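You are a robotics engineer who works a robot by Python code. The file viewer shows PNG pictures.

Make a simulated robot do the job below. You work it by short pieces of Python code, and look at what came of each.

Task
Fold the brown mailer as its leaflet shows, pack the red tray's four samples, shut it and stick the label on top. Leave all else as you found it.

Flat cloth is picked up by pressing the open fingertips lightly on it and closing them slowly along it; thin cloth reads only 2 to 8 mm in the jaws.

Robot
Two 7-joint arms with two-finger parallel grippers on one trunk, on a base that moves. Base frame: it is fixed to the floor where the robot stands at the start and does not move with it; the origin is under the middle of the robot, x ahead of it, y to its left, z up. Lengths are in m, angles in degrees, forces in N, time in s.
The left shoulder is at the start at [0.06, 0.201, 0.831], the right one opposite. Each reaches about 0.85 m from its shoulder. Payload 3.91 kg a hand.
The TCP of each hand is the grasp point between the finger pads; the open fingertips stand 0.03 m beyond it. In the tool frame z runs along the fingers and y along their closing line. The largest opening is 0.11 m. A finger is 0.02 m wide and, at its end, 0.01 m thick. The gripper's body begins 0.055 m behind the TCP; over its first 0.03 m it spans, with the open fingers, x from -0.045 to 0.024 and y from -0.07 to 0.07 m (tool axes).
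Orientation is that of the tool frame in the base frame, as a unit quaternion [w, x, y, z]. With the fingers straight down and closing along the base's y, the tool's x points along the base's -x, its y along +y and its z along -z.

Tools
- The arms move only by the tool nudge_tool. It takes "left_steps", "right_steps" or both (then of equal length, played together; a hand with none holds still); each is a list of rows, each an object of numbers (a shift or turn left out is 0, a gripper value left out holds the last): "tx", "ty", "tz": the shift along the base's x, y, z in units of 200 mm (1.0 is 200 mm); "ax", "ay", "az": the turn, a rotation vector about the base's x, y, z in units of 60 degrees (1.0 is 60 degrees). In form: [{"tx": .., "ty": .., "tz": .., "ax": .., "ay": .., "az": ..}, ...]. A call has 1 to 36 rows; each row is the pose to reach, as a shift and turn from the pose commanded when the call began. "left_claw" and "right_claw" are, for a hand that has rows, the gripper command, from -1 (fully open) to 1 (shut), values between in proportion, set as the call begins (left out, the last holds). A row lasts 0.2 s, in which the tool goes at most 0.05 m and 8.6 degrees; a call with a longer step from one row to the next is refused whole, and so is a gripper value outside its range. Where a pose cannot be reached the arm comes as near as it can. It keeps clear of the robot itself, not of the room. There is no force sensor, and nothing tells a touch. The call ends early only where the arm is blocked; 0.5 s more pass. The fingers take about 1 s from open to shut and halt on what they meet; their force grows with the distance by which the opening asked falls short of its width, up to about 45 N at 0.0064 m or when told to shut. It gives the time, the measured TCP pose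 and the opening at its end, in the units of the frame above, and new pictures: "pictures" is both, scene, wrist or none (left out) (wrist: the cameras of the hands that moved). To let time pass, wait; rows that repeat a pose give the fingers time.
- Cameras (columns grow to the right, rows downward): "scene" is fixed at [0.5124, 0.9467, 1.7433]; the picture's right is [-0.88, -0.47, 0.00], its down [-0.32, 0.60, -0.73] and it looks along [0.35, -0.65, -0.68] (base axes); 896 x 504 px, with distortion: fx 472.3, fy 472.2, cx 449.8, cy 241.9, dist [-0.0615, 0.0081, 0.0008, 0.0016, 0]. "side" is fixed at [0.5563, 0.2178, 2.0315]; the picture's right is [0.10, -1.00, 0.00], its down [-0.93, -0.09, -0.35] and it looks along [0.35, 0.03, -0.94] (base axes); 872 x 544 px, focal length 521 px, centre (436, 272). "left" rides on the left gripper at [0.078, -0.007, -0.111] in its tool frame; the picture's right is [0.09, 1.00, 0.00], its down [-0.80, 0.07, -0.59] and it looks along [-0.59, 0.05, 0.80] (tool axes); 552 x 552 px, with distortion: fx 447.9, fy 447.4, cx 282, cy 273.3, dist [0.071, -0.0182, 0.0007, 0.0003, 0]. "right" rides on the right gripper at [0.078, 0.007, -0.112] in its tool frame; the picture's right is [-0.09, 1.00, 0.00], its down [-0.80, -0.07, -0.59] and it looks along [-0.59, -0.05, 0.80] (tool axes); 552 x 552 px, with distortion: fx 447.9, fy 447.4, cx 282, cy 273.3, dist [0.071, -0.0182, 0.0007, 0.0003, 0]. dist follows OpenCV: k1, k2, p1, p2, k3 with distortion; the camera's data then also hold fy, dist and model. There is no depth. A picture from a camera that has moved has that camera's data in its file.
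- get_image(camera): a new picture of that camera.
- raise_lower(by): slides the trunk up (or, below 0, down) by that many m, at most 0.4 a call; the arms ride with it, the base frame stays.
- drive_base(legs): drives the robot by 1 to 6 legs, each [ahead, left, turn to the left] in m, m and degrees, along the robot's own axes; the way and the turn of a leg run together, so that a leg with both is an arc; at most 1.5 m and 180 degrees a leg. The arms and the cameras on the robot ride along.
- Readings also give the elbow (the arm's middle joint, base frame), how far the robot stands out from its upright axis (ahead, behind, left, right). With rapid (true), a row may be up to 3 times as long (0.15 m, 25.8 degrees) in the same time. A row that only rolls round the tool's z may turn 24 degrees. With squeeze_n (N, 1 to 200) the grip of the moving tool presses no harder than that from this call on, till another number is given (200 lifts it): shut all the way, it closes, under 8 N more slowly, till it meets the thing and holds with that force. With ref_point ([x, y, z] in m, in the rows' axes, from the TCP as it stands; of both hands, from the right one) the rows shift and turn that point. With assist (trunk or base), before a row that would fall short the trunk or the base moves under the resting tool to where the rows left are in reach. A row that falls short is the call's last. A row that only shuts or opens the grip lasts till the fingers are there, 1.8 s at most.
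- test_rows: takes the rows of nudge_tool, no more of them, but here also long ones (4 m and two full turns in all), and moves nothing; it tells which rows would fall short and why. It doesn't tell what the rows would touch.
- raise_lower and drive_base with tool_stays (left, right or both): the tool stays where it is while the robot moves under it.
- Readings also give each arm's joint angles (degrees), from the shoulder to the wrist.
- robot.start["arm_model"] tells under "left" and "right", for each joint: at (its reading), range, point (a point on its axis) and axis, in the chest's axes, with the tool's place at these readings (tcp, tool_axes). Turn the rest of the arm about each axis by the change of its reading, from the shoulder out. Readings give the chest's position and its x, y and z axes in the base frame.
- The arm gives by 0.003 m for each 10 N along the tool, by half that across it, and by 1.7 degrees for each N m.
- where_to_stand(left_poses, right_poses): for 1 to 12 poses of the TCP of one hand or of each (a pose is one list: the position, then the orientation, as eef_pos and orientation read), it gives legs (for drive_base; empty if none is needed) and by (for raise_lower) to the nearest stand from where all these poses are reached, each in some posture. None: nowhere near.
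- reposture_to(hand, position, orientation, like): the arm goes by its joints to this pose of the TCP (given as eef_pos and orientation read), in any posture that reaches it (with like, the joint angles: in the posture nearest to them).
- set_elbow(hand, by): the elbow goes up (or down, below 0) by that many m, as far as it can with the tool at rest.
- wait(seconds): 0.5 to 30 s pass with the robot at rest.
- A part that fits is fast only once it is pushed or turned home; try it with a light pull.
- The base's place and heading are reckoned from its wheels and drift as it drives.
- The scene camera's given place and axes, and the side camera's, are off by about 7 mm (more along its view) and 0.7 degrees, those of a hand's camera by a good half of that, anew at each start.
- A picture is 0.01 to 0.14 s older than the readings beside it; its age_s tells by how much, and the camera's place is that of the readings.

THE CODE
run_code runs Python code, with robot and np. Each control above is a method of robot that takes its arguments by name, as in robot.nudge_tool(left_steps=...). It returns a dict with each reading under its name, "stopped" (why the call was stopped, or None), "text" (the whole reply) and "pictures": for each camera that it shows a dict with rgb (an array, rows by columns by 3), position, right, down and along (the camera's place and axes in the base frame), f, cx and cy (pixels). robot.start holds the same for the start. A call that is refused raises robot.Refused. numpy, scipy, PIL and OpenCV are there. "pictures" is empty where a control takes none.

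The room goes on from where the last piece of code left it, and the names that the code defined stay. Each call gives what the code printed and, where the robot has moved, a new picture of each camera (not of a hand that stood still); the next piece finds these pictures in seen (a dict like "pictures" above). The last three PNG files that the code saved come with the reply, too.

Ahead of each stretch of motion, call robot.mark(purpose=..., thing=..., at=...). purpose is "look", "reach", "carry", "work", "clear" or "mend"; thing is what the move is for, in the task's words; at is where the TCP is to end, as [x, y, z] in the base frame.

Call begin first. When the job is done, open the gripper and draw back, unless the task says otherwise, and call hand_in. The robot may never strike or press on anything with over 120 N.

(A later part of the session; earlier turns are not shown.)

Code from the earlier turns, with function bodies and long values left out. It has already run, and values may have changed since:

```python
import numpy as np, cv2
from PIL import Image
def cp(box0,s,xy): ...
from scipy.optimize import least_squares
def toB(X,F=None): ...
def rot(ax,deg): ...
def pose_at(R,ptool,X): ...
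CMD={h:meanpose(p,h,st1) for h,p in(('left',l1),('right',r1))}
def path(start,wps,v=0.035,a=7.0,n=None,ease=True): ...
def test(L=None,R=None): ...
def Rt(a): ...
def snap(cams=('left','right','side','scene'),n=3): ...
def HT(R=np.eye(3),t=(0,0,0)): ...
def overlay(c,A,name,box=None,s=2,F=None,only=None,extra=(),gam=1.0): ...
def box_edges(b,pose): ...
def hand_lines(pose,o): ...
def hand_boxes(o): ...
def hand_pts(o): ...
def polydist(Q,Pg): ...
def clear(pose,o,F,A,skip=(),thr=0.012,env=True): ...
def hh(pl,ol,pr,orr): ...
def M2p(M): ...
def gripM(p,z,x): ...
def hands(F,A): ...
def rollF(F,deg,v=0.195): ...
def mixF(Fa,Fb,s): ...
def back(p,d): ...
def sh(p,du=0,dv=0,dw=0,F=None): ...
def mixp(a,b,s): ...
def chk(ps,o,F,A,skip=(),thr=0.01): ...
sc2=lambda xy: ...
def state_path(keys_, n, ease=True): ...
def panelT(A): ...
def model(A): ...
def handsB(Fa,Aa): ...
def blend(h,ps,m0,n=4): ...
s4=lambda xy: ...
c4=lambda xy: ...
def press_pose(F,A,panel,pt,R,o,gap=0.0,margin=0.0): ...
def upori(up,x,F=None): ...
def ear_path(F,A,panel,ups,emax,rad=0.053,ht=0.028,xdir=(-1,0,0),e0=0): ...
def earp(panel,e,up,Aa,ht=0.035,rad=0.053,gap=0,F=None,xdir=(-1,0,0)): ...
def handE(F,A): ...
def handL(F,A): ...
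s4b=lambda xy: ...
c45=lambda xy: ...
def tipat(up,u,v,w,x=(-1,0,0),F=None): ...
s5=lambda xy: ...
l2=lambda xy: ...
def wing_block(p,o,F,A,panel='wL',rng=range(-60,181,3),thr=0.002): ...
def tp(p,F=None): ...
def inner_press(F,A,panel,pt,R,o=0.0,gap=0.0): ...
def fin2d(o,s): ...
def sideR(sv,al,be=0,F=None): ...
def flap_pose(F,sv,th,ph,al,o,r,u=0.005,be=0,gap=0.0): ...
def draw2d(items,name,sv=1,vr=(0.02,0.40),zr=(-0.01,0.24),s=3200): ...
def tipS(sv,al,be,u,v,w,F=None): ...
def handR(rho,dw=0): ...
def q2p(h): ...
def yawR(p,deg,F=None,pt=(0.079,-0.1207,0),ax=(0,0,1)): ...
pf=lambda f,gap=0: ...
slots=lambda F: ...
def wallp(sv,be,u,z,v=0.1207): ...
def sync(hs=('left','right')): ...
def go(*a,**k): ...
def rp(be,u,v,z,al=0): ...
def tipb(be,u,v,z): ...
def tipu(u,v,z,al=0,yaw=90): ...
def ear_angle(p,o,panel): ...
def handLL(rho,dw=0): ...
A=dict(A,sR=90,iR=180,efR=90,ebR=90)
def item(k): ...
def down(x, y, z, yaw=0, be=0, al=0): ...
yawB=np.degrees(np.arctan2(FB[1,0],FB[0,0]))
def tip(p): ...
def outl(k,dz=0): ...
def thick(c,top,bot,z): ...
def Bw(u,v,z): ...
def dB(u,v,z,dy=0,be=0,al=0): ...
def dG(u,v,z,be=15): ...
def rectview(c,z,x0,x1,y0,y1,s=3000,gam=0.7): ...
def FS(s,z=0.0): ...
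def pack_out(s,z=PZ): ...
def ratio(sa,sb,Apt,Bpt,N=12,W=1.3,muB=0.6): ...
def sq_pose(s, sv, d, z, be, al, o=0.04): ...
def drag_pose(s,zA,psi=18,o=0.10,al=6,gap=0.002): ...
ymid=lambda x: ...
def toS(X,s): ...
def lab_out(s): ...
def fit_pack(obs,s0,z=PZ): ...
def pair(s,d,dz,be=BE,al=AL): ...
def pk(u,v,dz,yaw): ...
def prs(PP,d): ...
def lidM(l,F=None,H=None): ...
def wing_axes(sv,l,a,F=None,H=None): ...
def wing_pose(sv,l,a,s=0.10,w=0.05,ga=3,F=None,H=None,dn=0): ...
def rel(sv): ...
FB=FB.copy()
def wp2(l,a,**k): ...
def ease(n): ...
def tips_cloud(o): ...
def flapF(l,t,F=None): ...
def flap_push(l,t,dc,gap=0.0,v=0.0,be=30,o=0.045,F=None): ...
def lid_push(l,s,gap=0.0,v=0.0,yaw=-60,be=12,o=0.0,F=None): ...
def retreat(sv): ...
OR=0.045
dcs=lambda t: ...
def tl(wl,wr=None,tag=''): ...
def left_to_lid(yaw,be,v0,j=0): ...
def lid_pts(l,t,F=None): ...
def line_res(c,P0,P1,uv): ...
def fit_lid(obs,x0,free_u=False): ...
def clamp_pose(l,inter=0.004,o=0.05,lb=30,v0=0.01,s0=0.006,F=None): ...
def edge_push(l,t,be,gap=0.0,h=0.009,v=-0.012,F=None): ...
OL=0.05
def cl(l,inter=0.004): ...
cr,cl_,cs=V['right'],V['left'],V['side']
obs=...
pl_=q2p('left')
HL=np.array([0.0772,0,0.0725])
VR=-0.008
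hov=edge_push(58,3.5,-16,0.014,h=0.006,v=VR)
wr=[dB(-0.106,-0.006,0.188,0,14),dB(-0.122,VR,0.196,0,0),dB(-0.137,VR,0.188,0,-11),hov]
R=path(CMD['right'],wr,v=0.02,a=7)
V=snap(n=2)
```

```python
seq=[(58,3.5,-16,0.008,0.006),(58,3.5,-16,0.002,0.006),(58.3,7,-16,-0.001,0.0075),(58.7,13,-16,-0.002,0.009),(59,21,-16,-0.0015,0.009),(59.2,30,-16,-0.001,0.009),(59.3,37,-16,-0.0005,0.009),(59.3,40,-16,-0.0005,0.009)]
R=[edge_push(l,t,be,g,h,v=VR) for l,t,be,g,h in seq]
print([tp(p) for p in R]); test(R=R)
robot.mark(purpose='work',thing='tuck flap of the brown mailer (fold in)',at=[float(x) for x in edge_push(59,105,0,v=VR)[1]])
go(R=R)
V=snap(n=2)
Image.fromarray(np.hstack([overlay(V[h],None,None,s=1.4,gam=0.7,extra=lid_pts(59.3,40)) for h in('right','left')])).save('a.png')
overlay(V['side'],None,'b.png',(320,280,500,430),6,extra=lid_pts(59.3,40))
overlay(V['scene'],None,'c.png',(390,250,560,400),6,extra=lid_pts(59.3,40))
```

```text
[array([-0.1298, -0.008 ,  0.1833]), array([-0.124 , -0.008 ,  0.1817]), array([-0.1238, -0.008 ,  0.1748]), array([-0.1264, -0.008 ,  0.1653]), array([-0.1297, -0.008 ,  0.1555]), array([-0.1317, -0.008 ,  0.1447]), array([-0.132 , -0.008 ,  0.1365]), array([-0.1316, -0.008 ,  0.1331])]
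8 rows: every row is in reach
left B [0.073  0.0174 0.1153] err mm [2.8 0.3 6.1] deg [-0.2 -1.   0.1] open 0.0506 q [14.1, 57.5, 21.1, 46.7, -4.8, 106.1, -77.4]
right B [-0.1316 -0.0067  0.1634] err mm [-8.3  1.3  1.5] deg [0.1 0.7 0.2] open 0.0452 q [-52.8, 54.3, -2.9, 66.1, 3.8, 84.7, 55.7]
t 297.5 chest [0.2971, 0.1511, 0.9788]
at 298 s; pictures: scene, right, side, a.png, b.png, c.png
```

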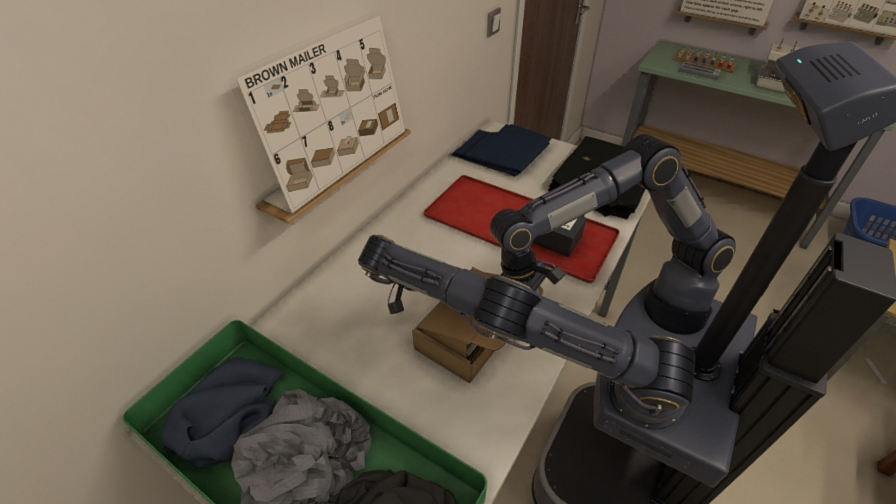

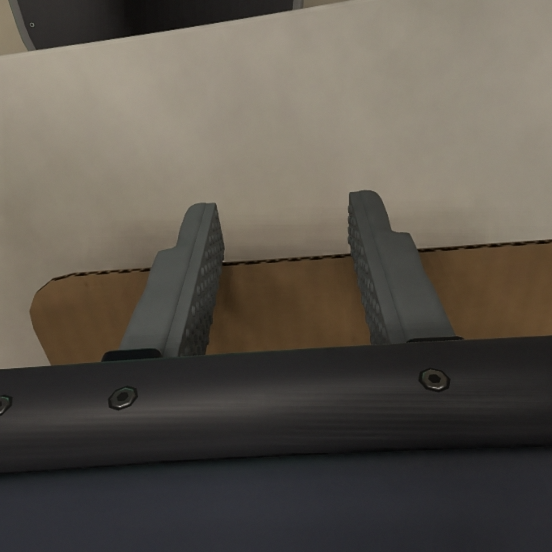

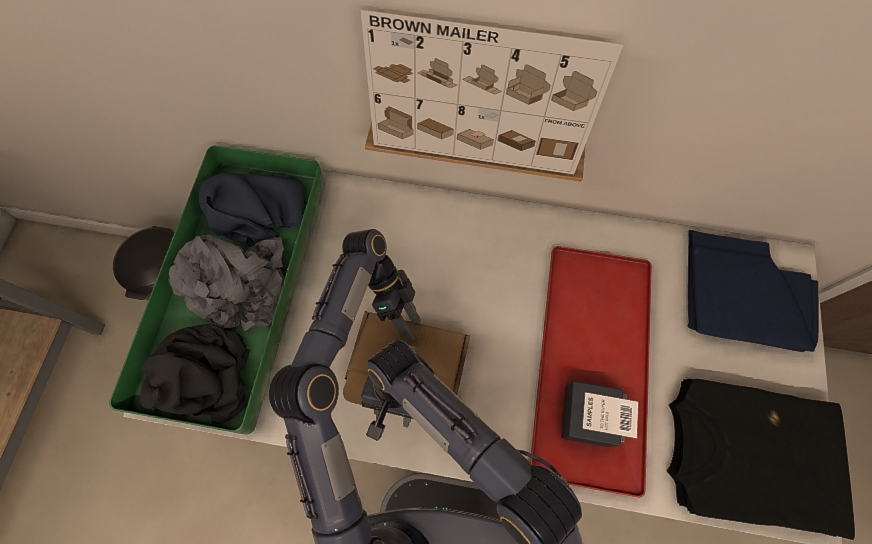

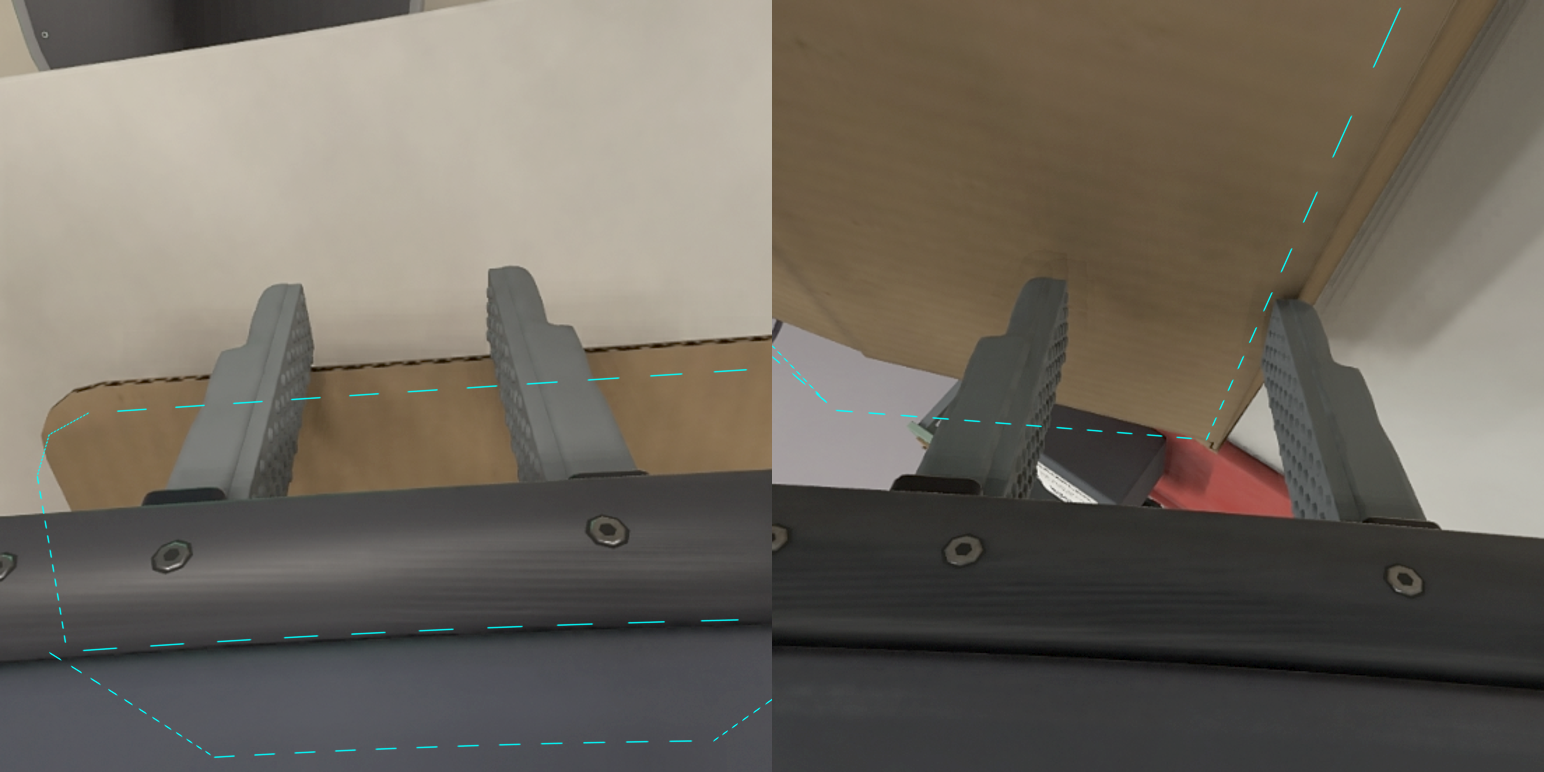

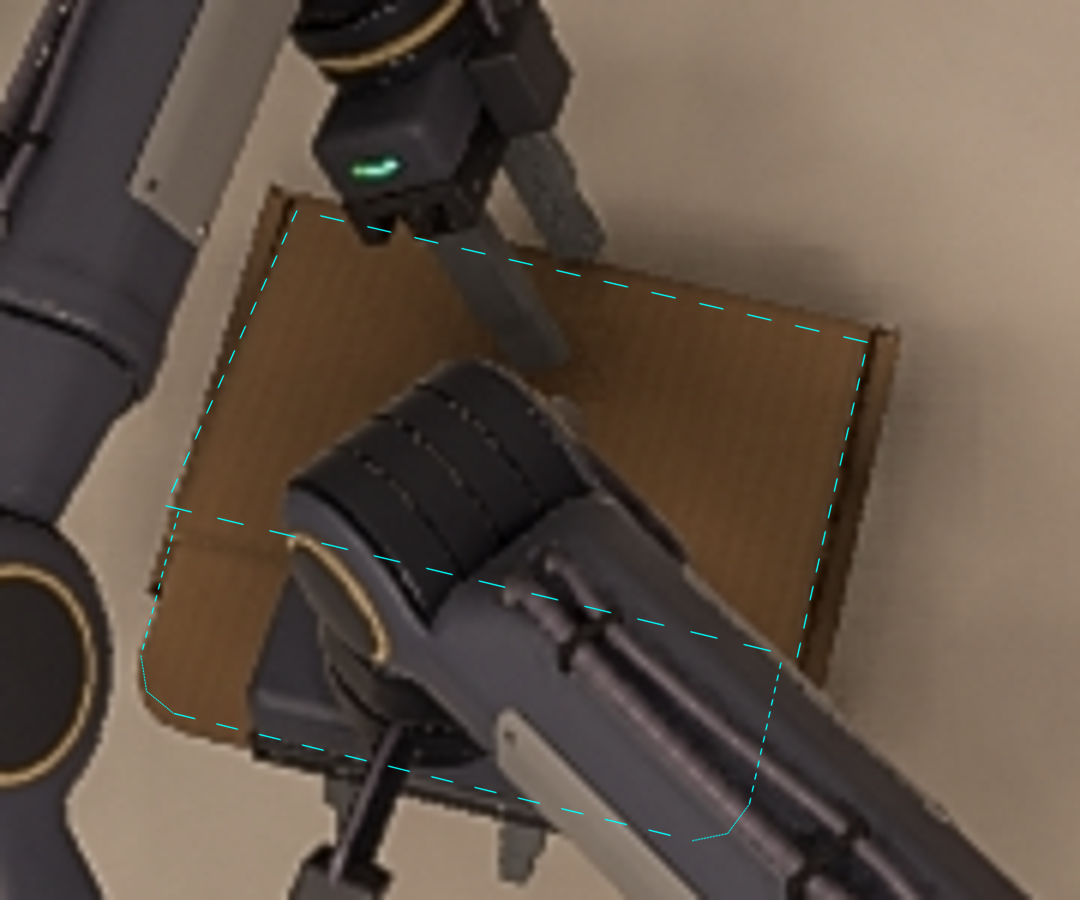

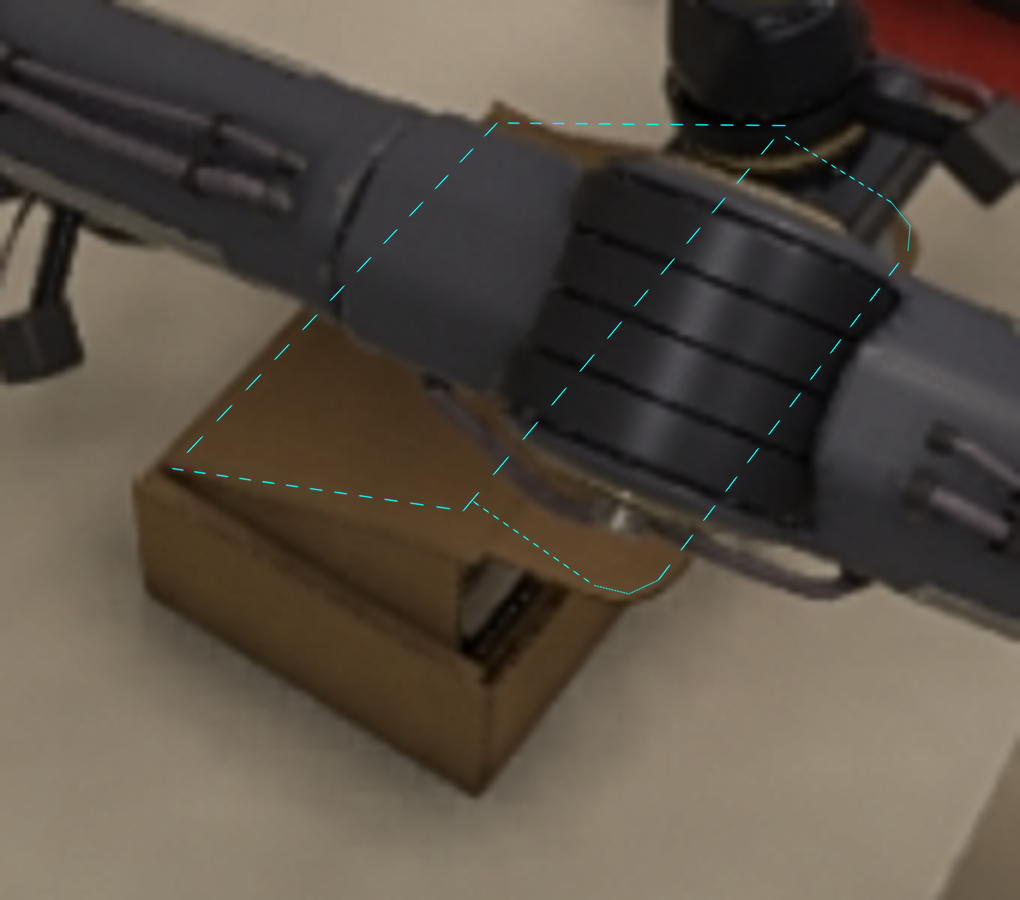

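```python
V=snap(n=4)
cr,cl_,cs,cc_=V['right'],V['left'],V['side'],V['scene']
overlay(cl_,None,'a.png',(0,130,400,360),3.8,gam=0.7)
overlay(cc_,None,'b.png',(405,290,520,390),10,gam=0.7)
obs=[(cr,'tip',np.array((150,383))/1.4),(cr,'tip',np.array((700,346))/1.4),(cl_,'hinge',np.array((1400-772,110))/1.4),(cl_,'hinge',np.array((1330-772,240))/1.4),(cl_,'sideR',np.array((866-772,356))/1.4),(cl_,'sideR',np.array((1100-772,414))/1.4),(cl_,'crease',np.array((800-772,282))/1.4),
(cs,'crease',cp((320,280),6,(220,548))),(cs,'tip',cp((320,280),6,(225,742))),(cs,'hinge',cp((320,280),6,(750,302))),(cc_,'sideL',cp((390,250),6,(460,562)))]
x=fit_lid(obs,(70,8),free_u=True)
pr_=q2p('right'); print('right far face at 9 mm',toB(pr_[1]+pr_[0]@np.array([-0.01,0,0.021])),'tip corner',toB(pr_[1]+pr_[0]@np.array([-0.01,0,0.03])))
F_=FB@HT(np.eye(3),(x[2],0,0)); C,ed,no,ev=flapF(x[0],x[1],F_); print('edge',toB(C+ed*0.066),'crease',toB(C))
pl_=q2p('left'); print([toB(pl_[1]+pl_[0]@np.array([0.01,s*0.025,0.03])) for s in(1,-1)], HL+(x[2],0,0))
```

```text
l,t,du [69.489 13.53   0.007] [-0.2  0.2 -0.4 -0.5  1.4  2.2 -2.1 -0.7  0.   0.8 -1.1  0. ]
right far face at 9 mm [-0.1281 -0.0067  0.1404] tip corner [-0.1307 -0.0067  0.1318]
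edge [-0.1247  0.      0.1341] crease [-0.0591  0.      0.1261]
[array([0.0785, 0.0104, 0.076 ]), array([0.0356, 0.0104, 0.1018])] [0.0842 0.     0.0725]
at 298 s; pictures: a.png, b.png
```

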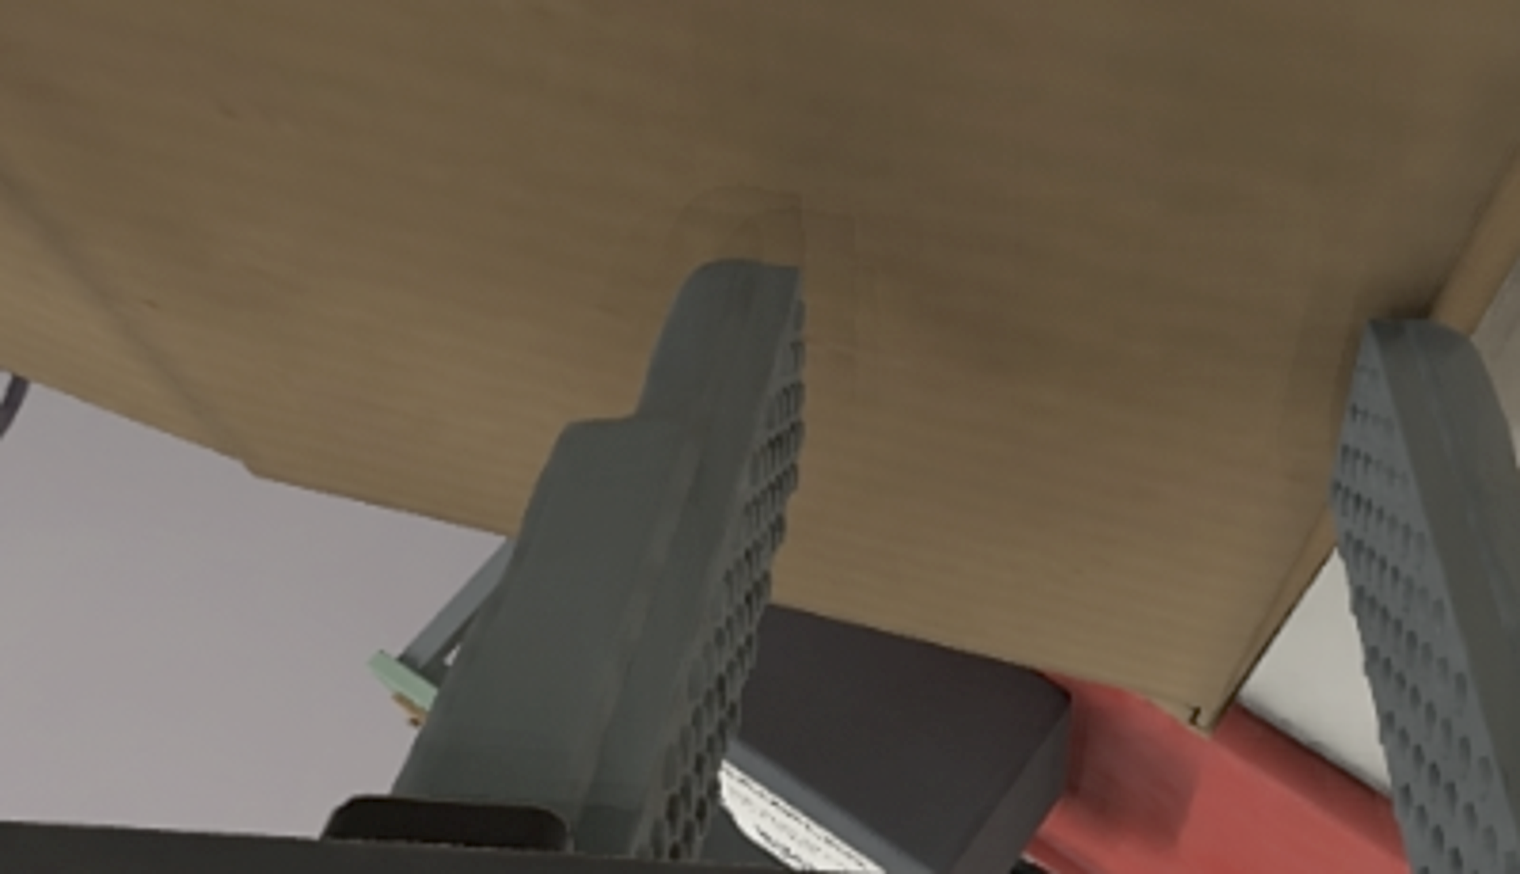

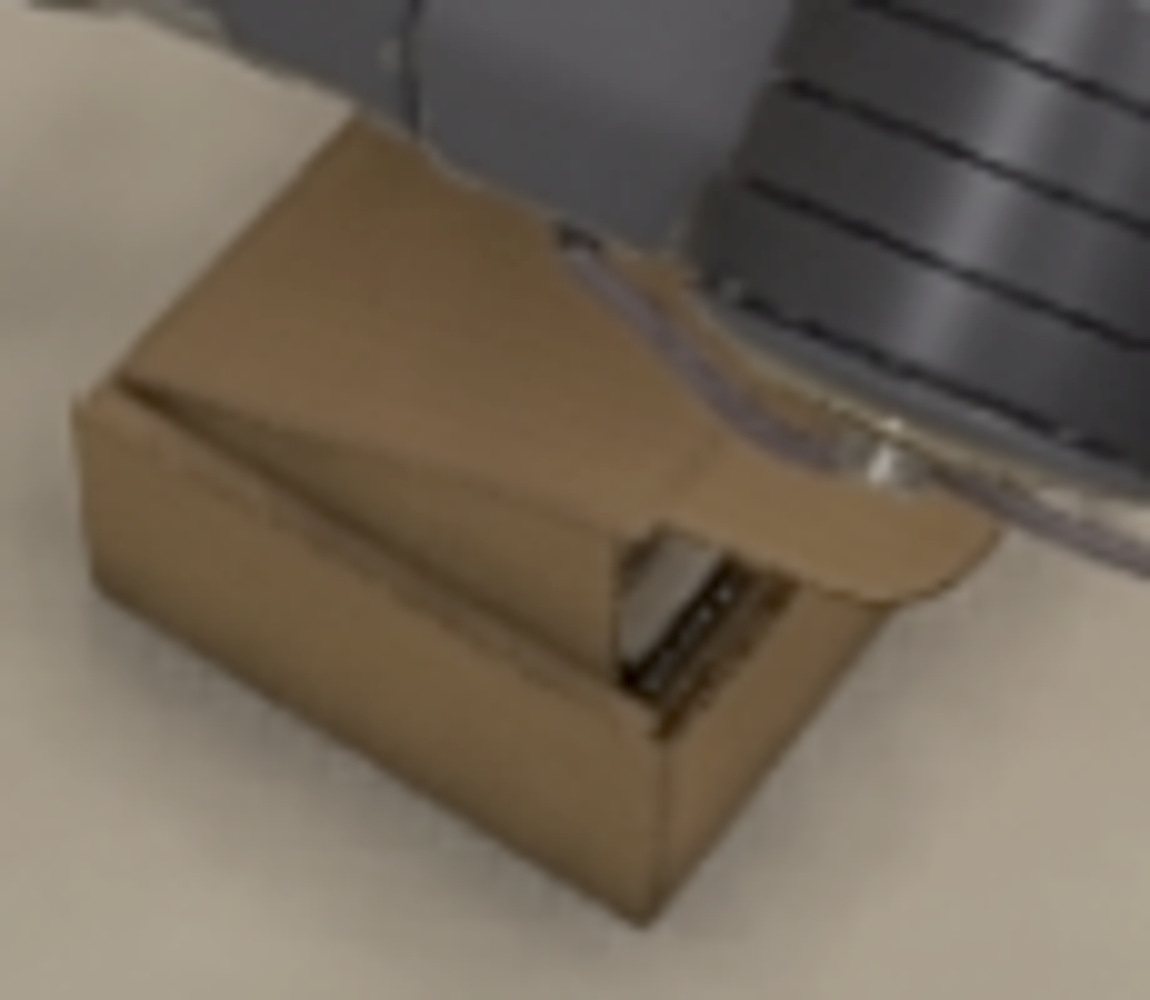

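```python
p0=CMD['left']
pL=sh(p0,-0.0025,0,-0.004); print(toB(pL[1])-toB(p0[1]))
L=[sh(p0,-0.001,0,-0.0025),pL,pL,pL,pL,pL]
R=[CMD['right']]*1+[edge_push(59.3,t,-16,-0.0005,0.009,v=VR) for t in (40.5,43,46,49,50)]
print([tp(p) for p in R]); test(L,R)
robot.mark(purpose='mend',thing='tuck flap of the brown mailer (fold in)',at=[float(x) for x in R[-1][1]])
go(L=L,R=R)
V=snap(n=3)
F_=FB@HT(np.eye(3),(0.007,0,0))
Image.fromarray(np.hstack([overlay(V[h],None,None,s=1.4,gam=0.7,extra=lid_pts(62,40,F_)) for h in('right','left')])).save('a.png')
overlay(V['side'],None,'b.png',(320,280,500,430),6,extra=lid_pts(62,40,F_))
overlay(V['scene'],None,'c.png',(405,290,520,390),9,extra=lid_pts(62,40,F_),gam=0.7)
```

```text
[-0.0025  0.     -0.004 ]
[array([-0.1316, -0.008 ,  0.1331]), array([-0.1316, -0.008 ,  0.1325]), array([-0.131 , -0.008 ,  0.1297]), array([-0.1303, -0.008 ,  0.1264]), array([-0.1293, -0.008 ,  0.1231]), array([-0.129, -0.008,  0.122])]
6 rows: every row is in reach
left B [0.0734 0.0176 0.115 ] err mm [5.8 0.6 9.8] deg [-0.7 -2.   0.2] open 0.0507 q [14.5, 57.1, 21.3, 47.5, -4.7, 105.0, -78.0]
right B [-0.1311 -0.0066  0.1543] err mm [-10.4   1.4   3.5] deg [0.1 1.2 0.1] open 0.0452 q [-52.3, 55.1, -2.8, 66.7, 4.0, 83.5, 55.3]
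t 299.0 chest [0.2968, 0.1511, 0.9788]
at 299 s; pictures: scene, right, side, a.png, b.png, c.png
```

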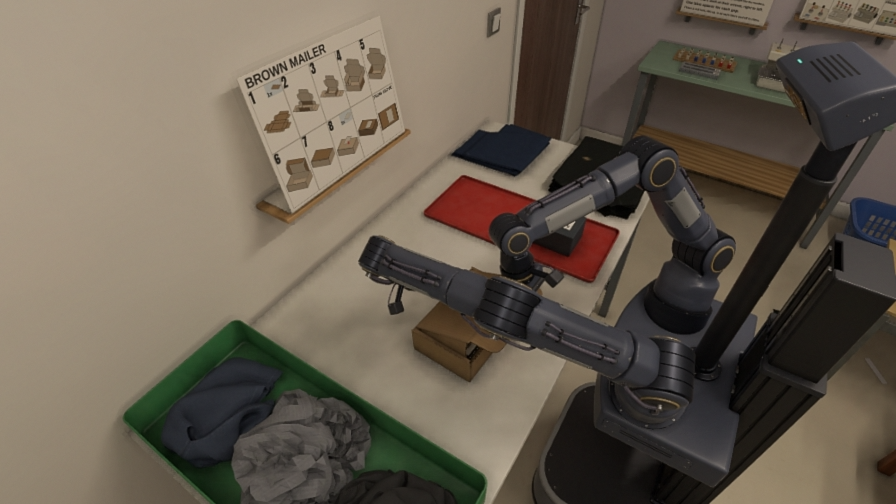

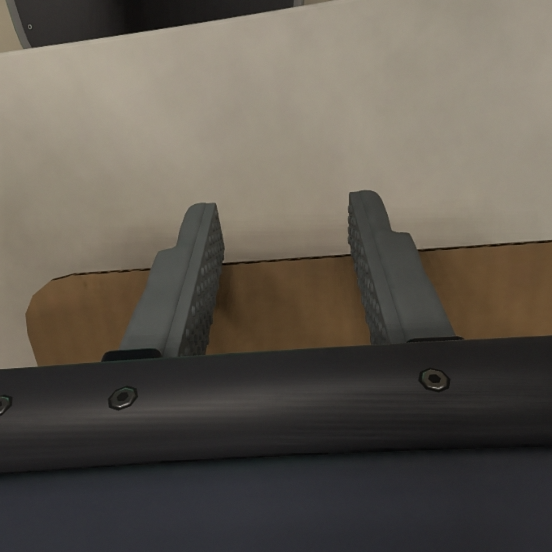

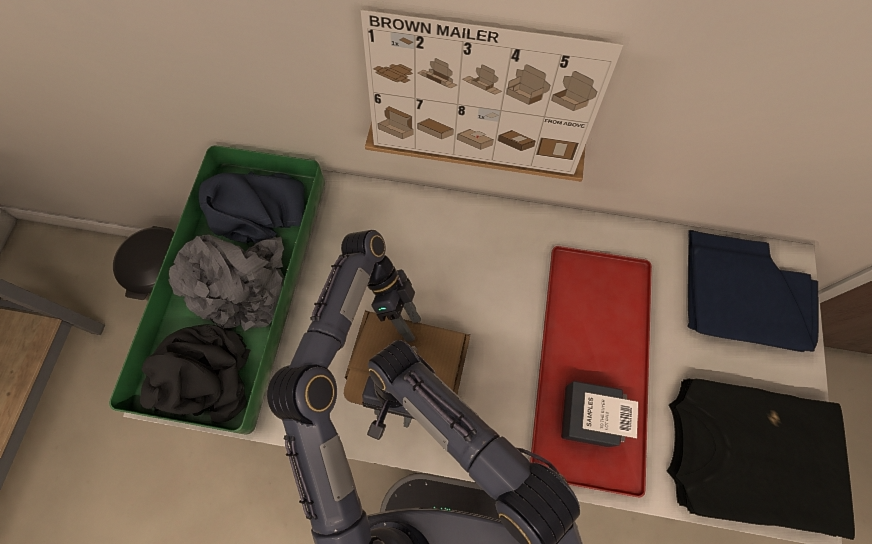

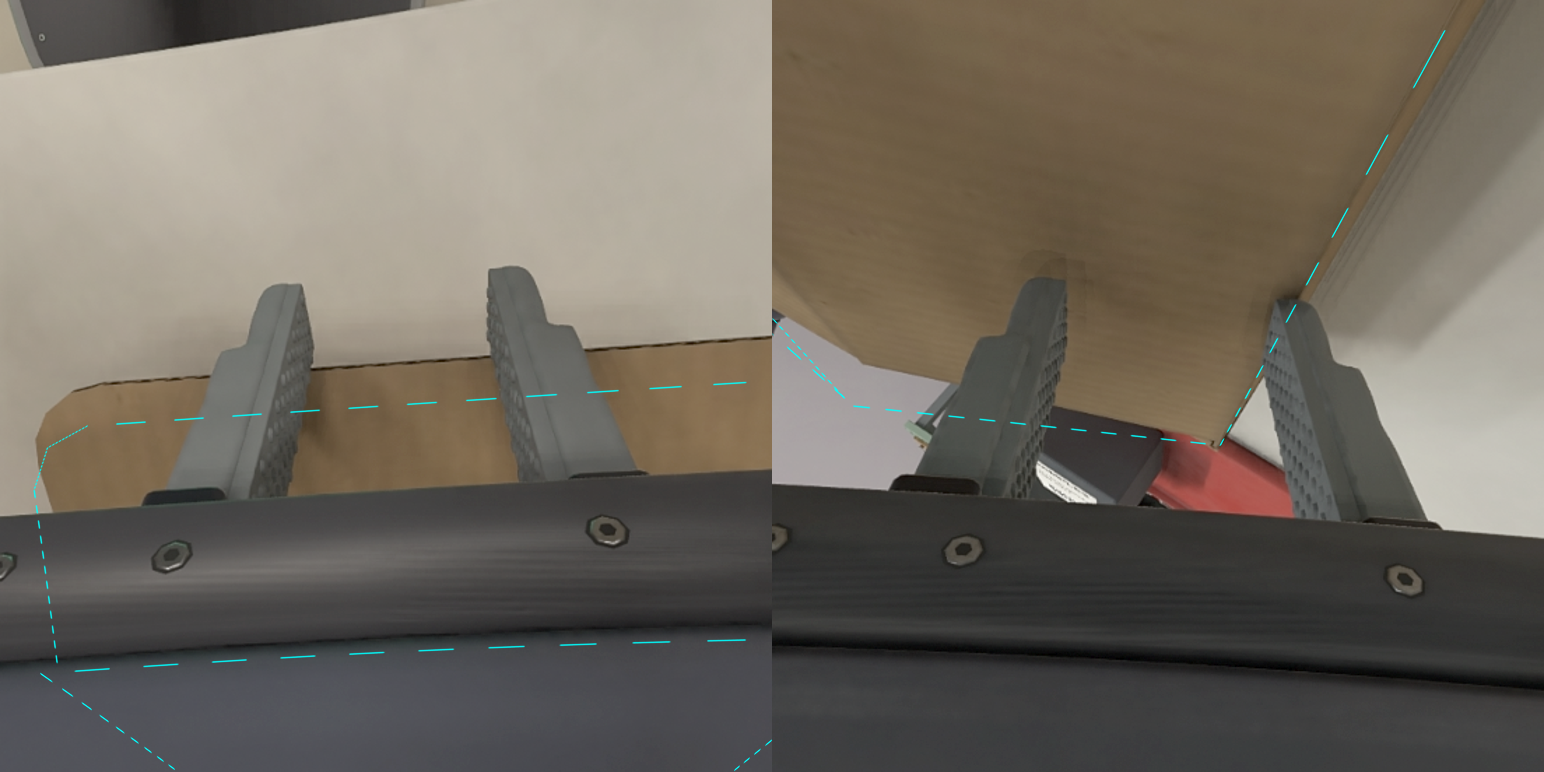

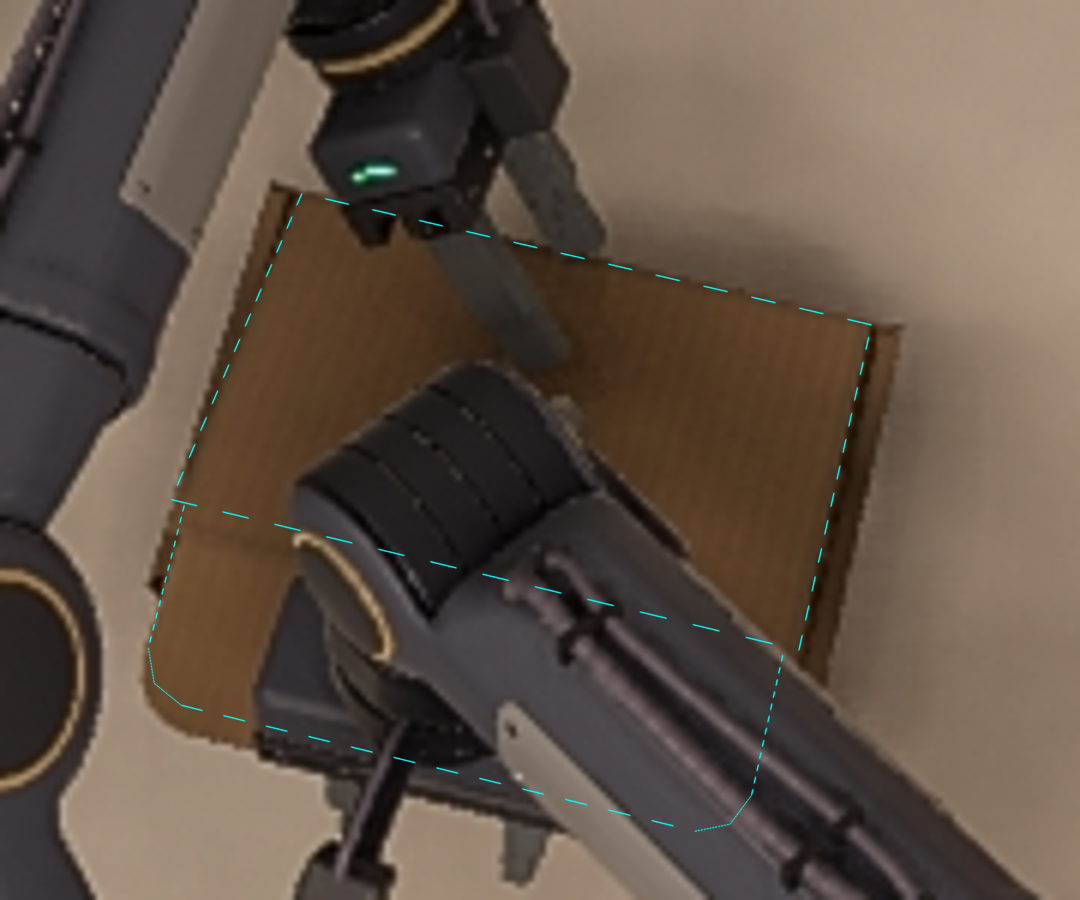

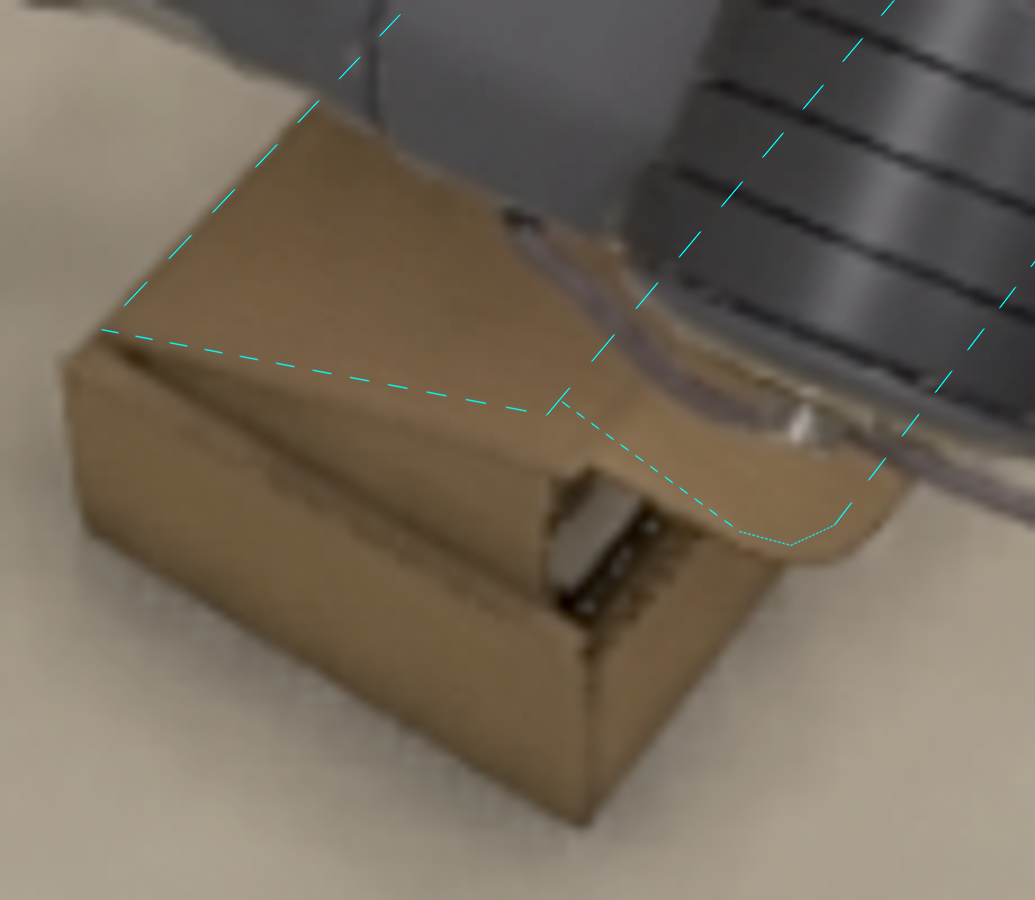

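```python
def fit_lid(obs,x0,free_u=True):
    def res(x):
        F=FB@HT(np.eye(3),(x[2],0,0)); lid,fl=lid_pts(x[0],x[1],F); out=[]
        for c,k,uv in obs:
            a,b={'crease':(lid[1],lid[2]),'tip':(fl[3],fl[4]),'sideR':(lid[2],lid[3]),'sideL':(lid[0],lid[1]),'hinge':(lid[3],lid[4]),'flapL':(fl[0],fl[1]),'flapR':(fl[6],fl[7])}[k]; out.append(line_res(c,a,b,uv))
        out.append(x[2]*(1 if free_u else 1e5)); return out
    r=least_squares(res,list(x0)+[0.005],x_scale=[1,1,1e-3]); print('l,t,du',r.x.round(4),np.round(r.fun,1)); return r.x
cr,cl_,cs,cc_=V['right'],V['left'],V['side'],V['scene']
obs=[(cr,'tip',np.array((150,382))/1.4),(cr,'tip',np.array((700,343))/1.4),(cl_,'hinge',np.array((1405-772,108))/1.4),(cl_,'hinge',np.array((1335-772,240))/1.4),(cl_,'sideR',np.array((866-772,365))/1.4),(cl_,'sideR',np.array((1100-772,417))/1.4),(cl_,'flapR',np.array((790-772,320))/1.4),
(cs,'crease',cp((320,280),6,(240,540))),(cs,'tip',cp((320,280),6,(225,742))),(cs,'hinge',cp((320,280),6,(750,297))),(cc_,'sideL',cp((405,290),9,(520,468))),(cc_,'flapL',cp((405,290),9,(720,537))),(cc_,'tip',cp((405,290),9,(895,508)))]
x=fit_lid(obs,(70,20))
F_=FB@HT(np.eye(3),(x[2],0,0)); C,ed,no,ev=flapF(x[0],x[1],F_); print('edge',toB(C+ed*0.066),'crease',toB(C))
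pr_=q2p('right'); print('edge in tool frame',(C+ed*0.066-pr_[1])@pr_[0], 'cmd',(C+ed*0.066-CMD['right'][1])@CMD['right'][0])
overlay(cr,None,'a.png',(130,170,430,330),5,gam=0.7,extra=lid_pts(x[0],x[1],F_))
overlay(cl_,None,'b.png',(0,130,400,360),3.8,gam=0.7,extra=lid_pts(x[0],x[1],F_))
overlay(cc_,None,'c.png',(405,290,520,390),9,extra=lid_pts(x[0],x[1],F_),gam=0.7)
```

```text
l,t,du [69.0555 20.766   0.0075] [-2.6 -3.2 -1.2 -2.7 -0.8  0.1 -5.5  0.8  0.1  0.2 -1.1  0.1  0.2  0. ]
edge [-0.1242  0.      0.1274] crease [-0.0582  0.      0.1272]
edge in tool frame [-0.0146  0.0066  0.0237] cmd [-0.0031  0.008   0.0235]
at 299 s; pictures: a.png, b.png, c.png
```

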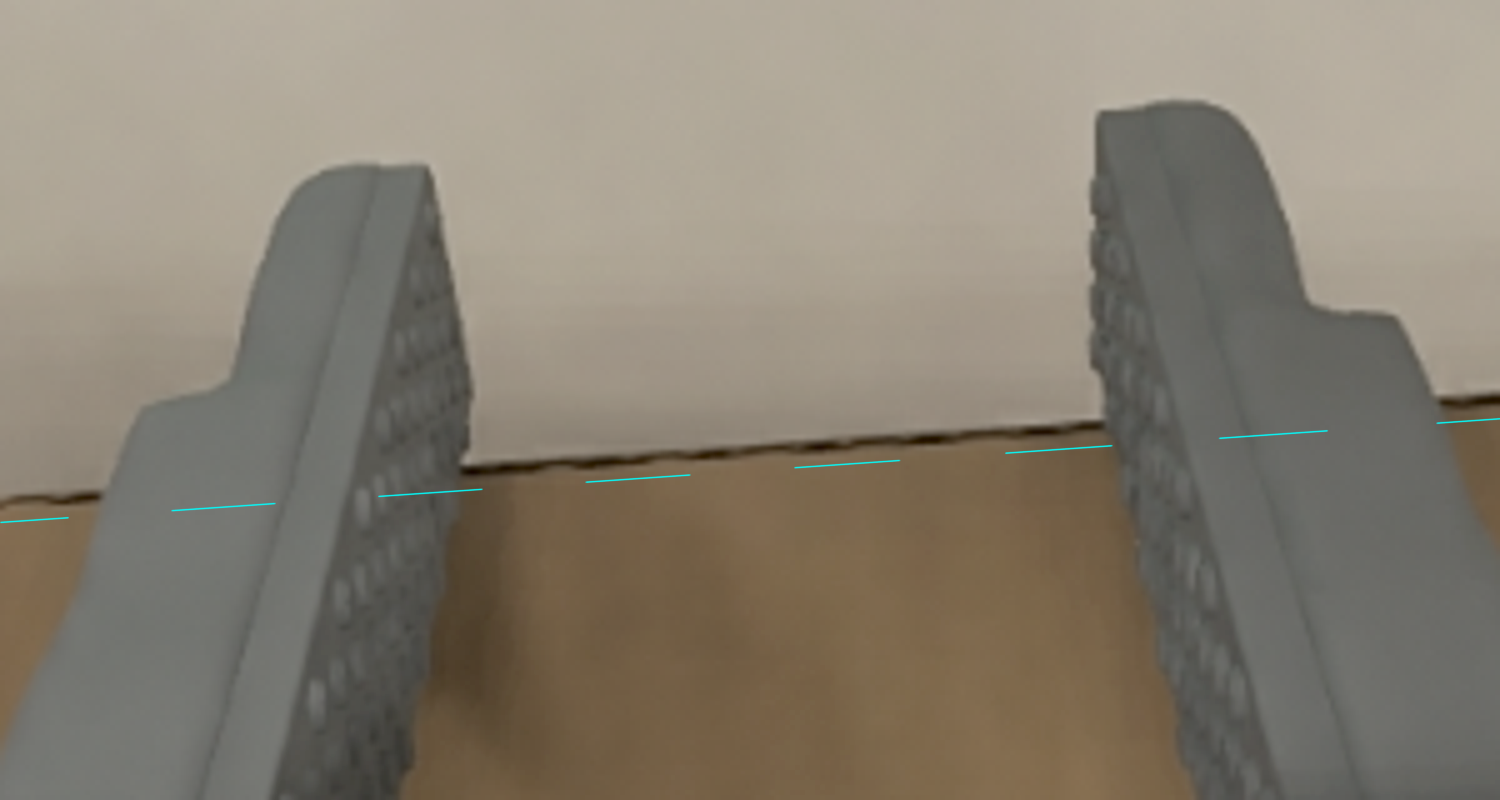

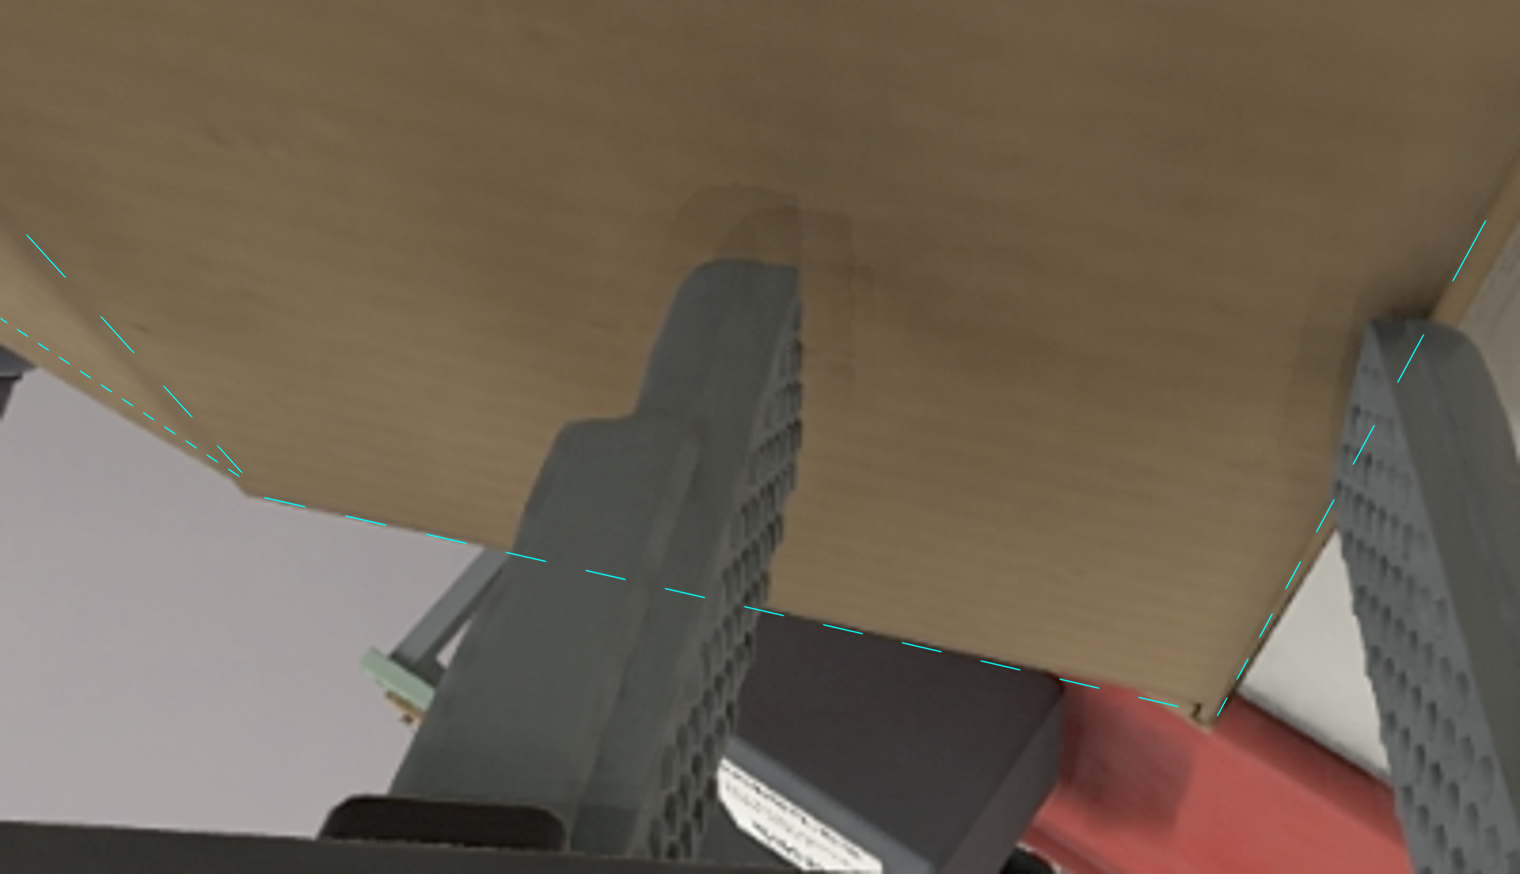

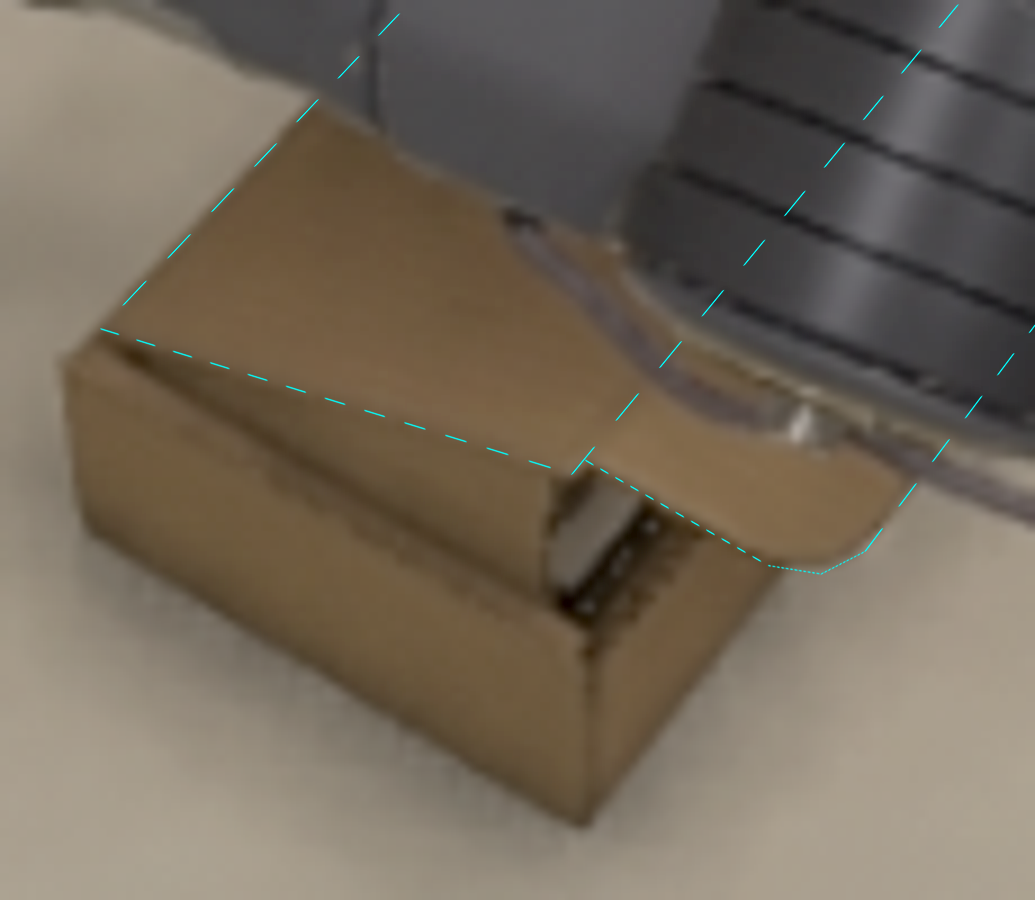

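```python
FB_old=FB.copy(); FB=FB@HT(np.eye(3),(0.006,0,0)); HL=np.array([0.0787,0,0.0725])
def edge2(l,t,be,ex,ez,v=VR):
    C,ed,no,ev=flapF(l,t); R=down(0,0,0,yawB,be)[0]
    return pose_at(R,(ex,0,ez),C+ed*0.066+ev*v)
print((edge2(69.05,20.8,-16,-0.0031,0.0235)[1]-CMD['right'][1]).round(4))
seq=[(68.3,25,-16,-0.003),(66.8,33,-16,-0.0035),(65.2,42,-16,-0.004),(63.6,51,-15,-0.0045),(62.2,60,-14,-0.005),(61,68,-13,-0.005),(60.2,74,-12,-0.005),(60,76,-12,-0.005)]
R=[edge2(l,t,be,ex,0.0235) for l,t,be,ex in seq]
pl_=q2p('left'); piv=pl_[1]+pl_[0]@np.array([0.01,0.028,0.03]); print(toB(piv))
def rotabout(p,pt,deg):
    Q=rot(FB[:3,1],deg); return (Q@p[0],pt+Q@(p[1]-pt))
pivc=CMD['left'][1]+CMD['left'][0]@np.array([0.01,0.028,0.03])
L=[rotabout(CMD['left'],pivc,d) for d in (0.5,1.3,2.2,3.1,3.7,4,4,4)]
print([tp(p) for p in R]); test(L,R); print([hh(p,OL,q,OR) for p,q in zip(L,R)])
robot.mark(purpose='work',thing='tuck flap of the brown mailer (fold in)',at=[float(x) for x in edge2(58,105,-3,-0.005,0.0235)[1]])
go(L=L,R=R)
V=snap(n=3)
ex_=lid_pts(60,76)
Image.fromarray(np.hstack([overlay(V[h],A,None,s=1.4,gam=0.7,extra=ex_,only=('f',)) for h in('right','left')])).save('a.png')
overlay(V['side'],None,'b.png',(320,280,500,430),6,extra=ex_)
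overlay(V['scene'],A,'c.png',(405,290,520,390),9,extra=ex_,gam=0.7,only=('f','sL'))
```

```text
[ 0. -0.  0.]
[0.0762 0.0103 0.0743]
[array([-0.134 , -0.008 ,  0.1199]), array([-0.1321, -0.008 ,  0.1163]), array([-0.1289, -0.008 ,  0.112 ]), array([-0.1244, -0.008 ,  0.1079]), array([-0.1189, -0.008 ,  0.1036]), array([-0.1127, -0.008 ,  0.0999]), array([-0.1076, -0.008 ,  0.0972]), array([-0.1059, -0.008 ,  0.0962])]
8 rows: every row is in reach
[107, 106, 103, 101, 96, 91, 87, 85]
left B [0.0686 0.0167 0.1167] err mm [ 4.1 -0.4 11. ] deg [-0.5 -1.8  0. ] open 0.0501 q [13.4, 60.0, 20.8, 42.6, -4.2, 110.6, -76.1]
right B [-0.1021 -0.0071  0.1266] err mm [-2.4  0.9  1.1] deg [-0.1  0.8  0.3] open 0.0452 q [-51.4, 57.8, -4.7, 65.7, 0.8, 79.3, 53.3]
t 301.0 chest [0.2985, 0.1501, 0.9792]
at 301 s; pictures: scene, right, left, side, a.png, b.png, c.png
```

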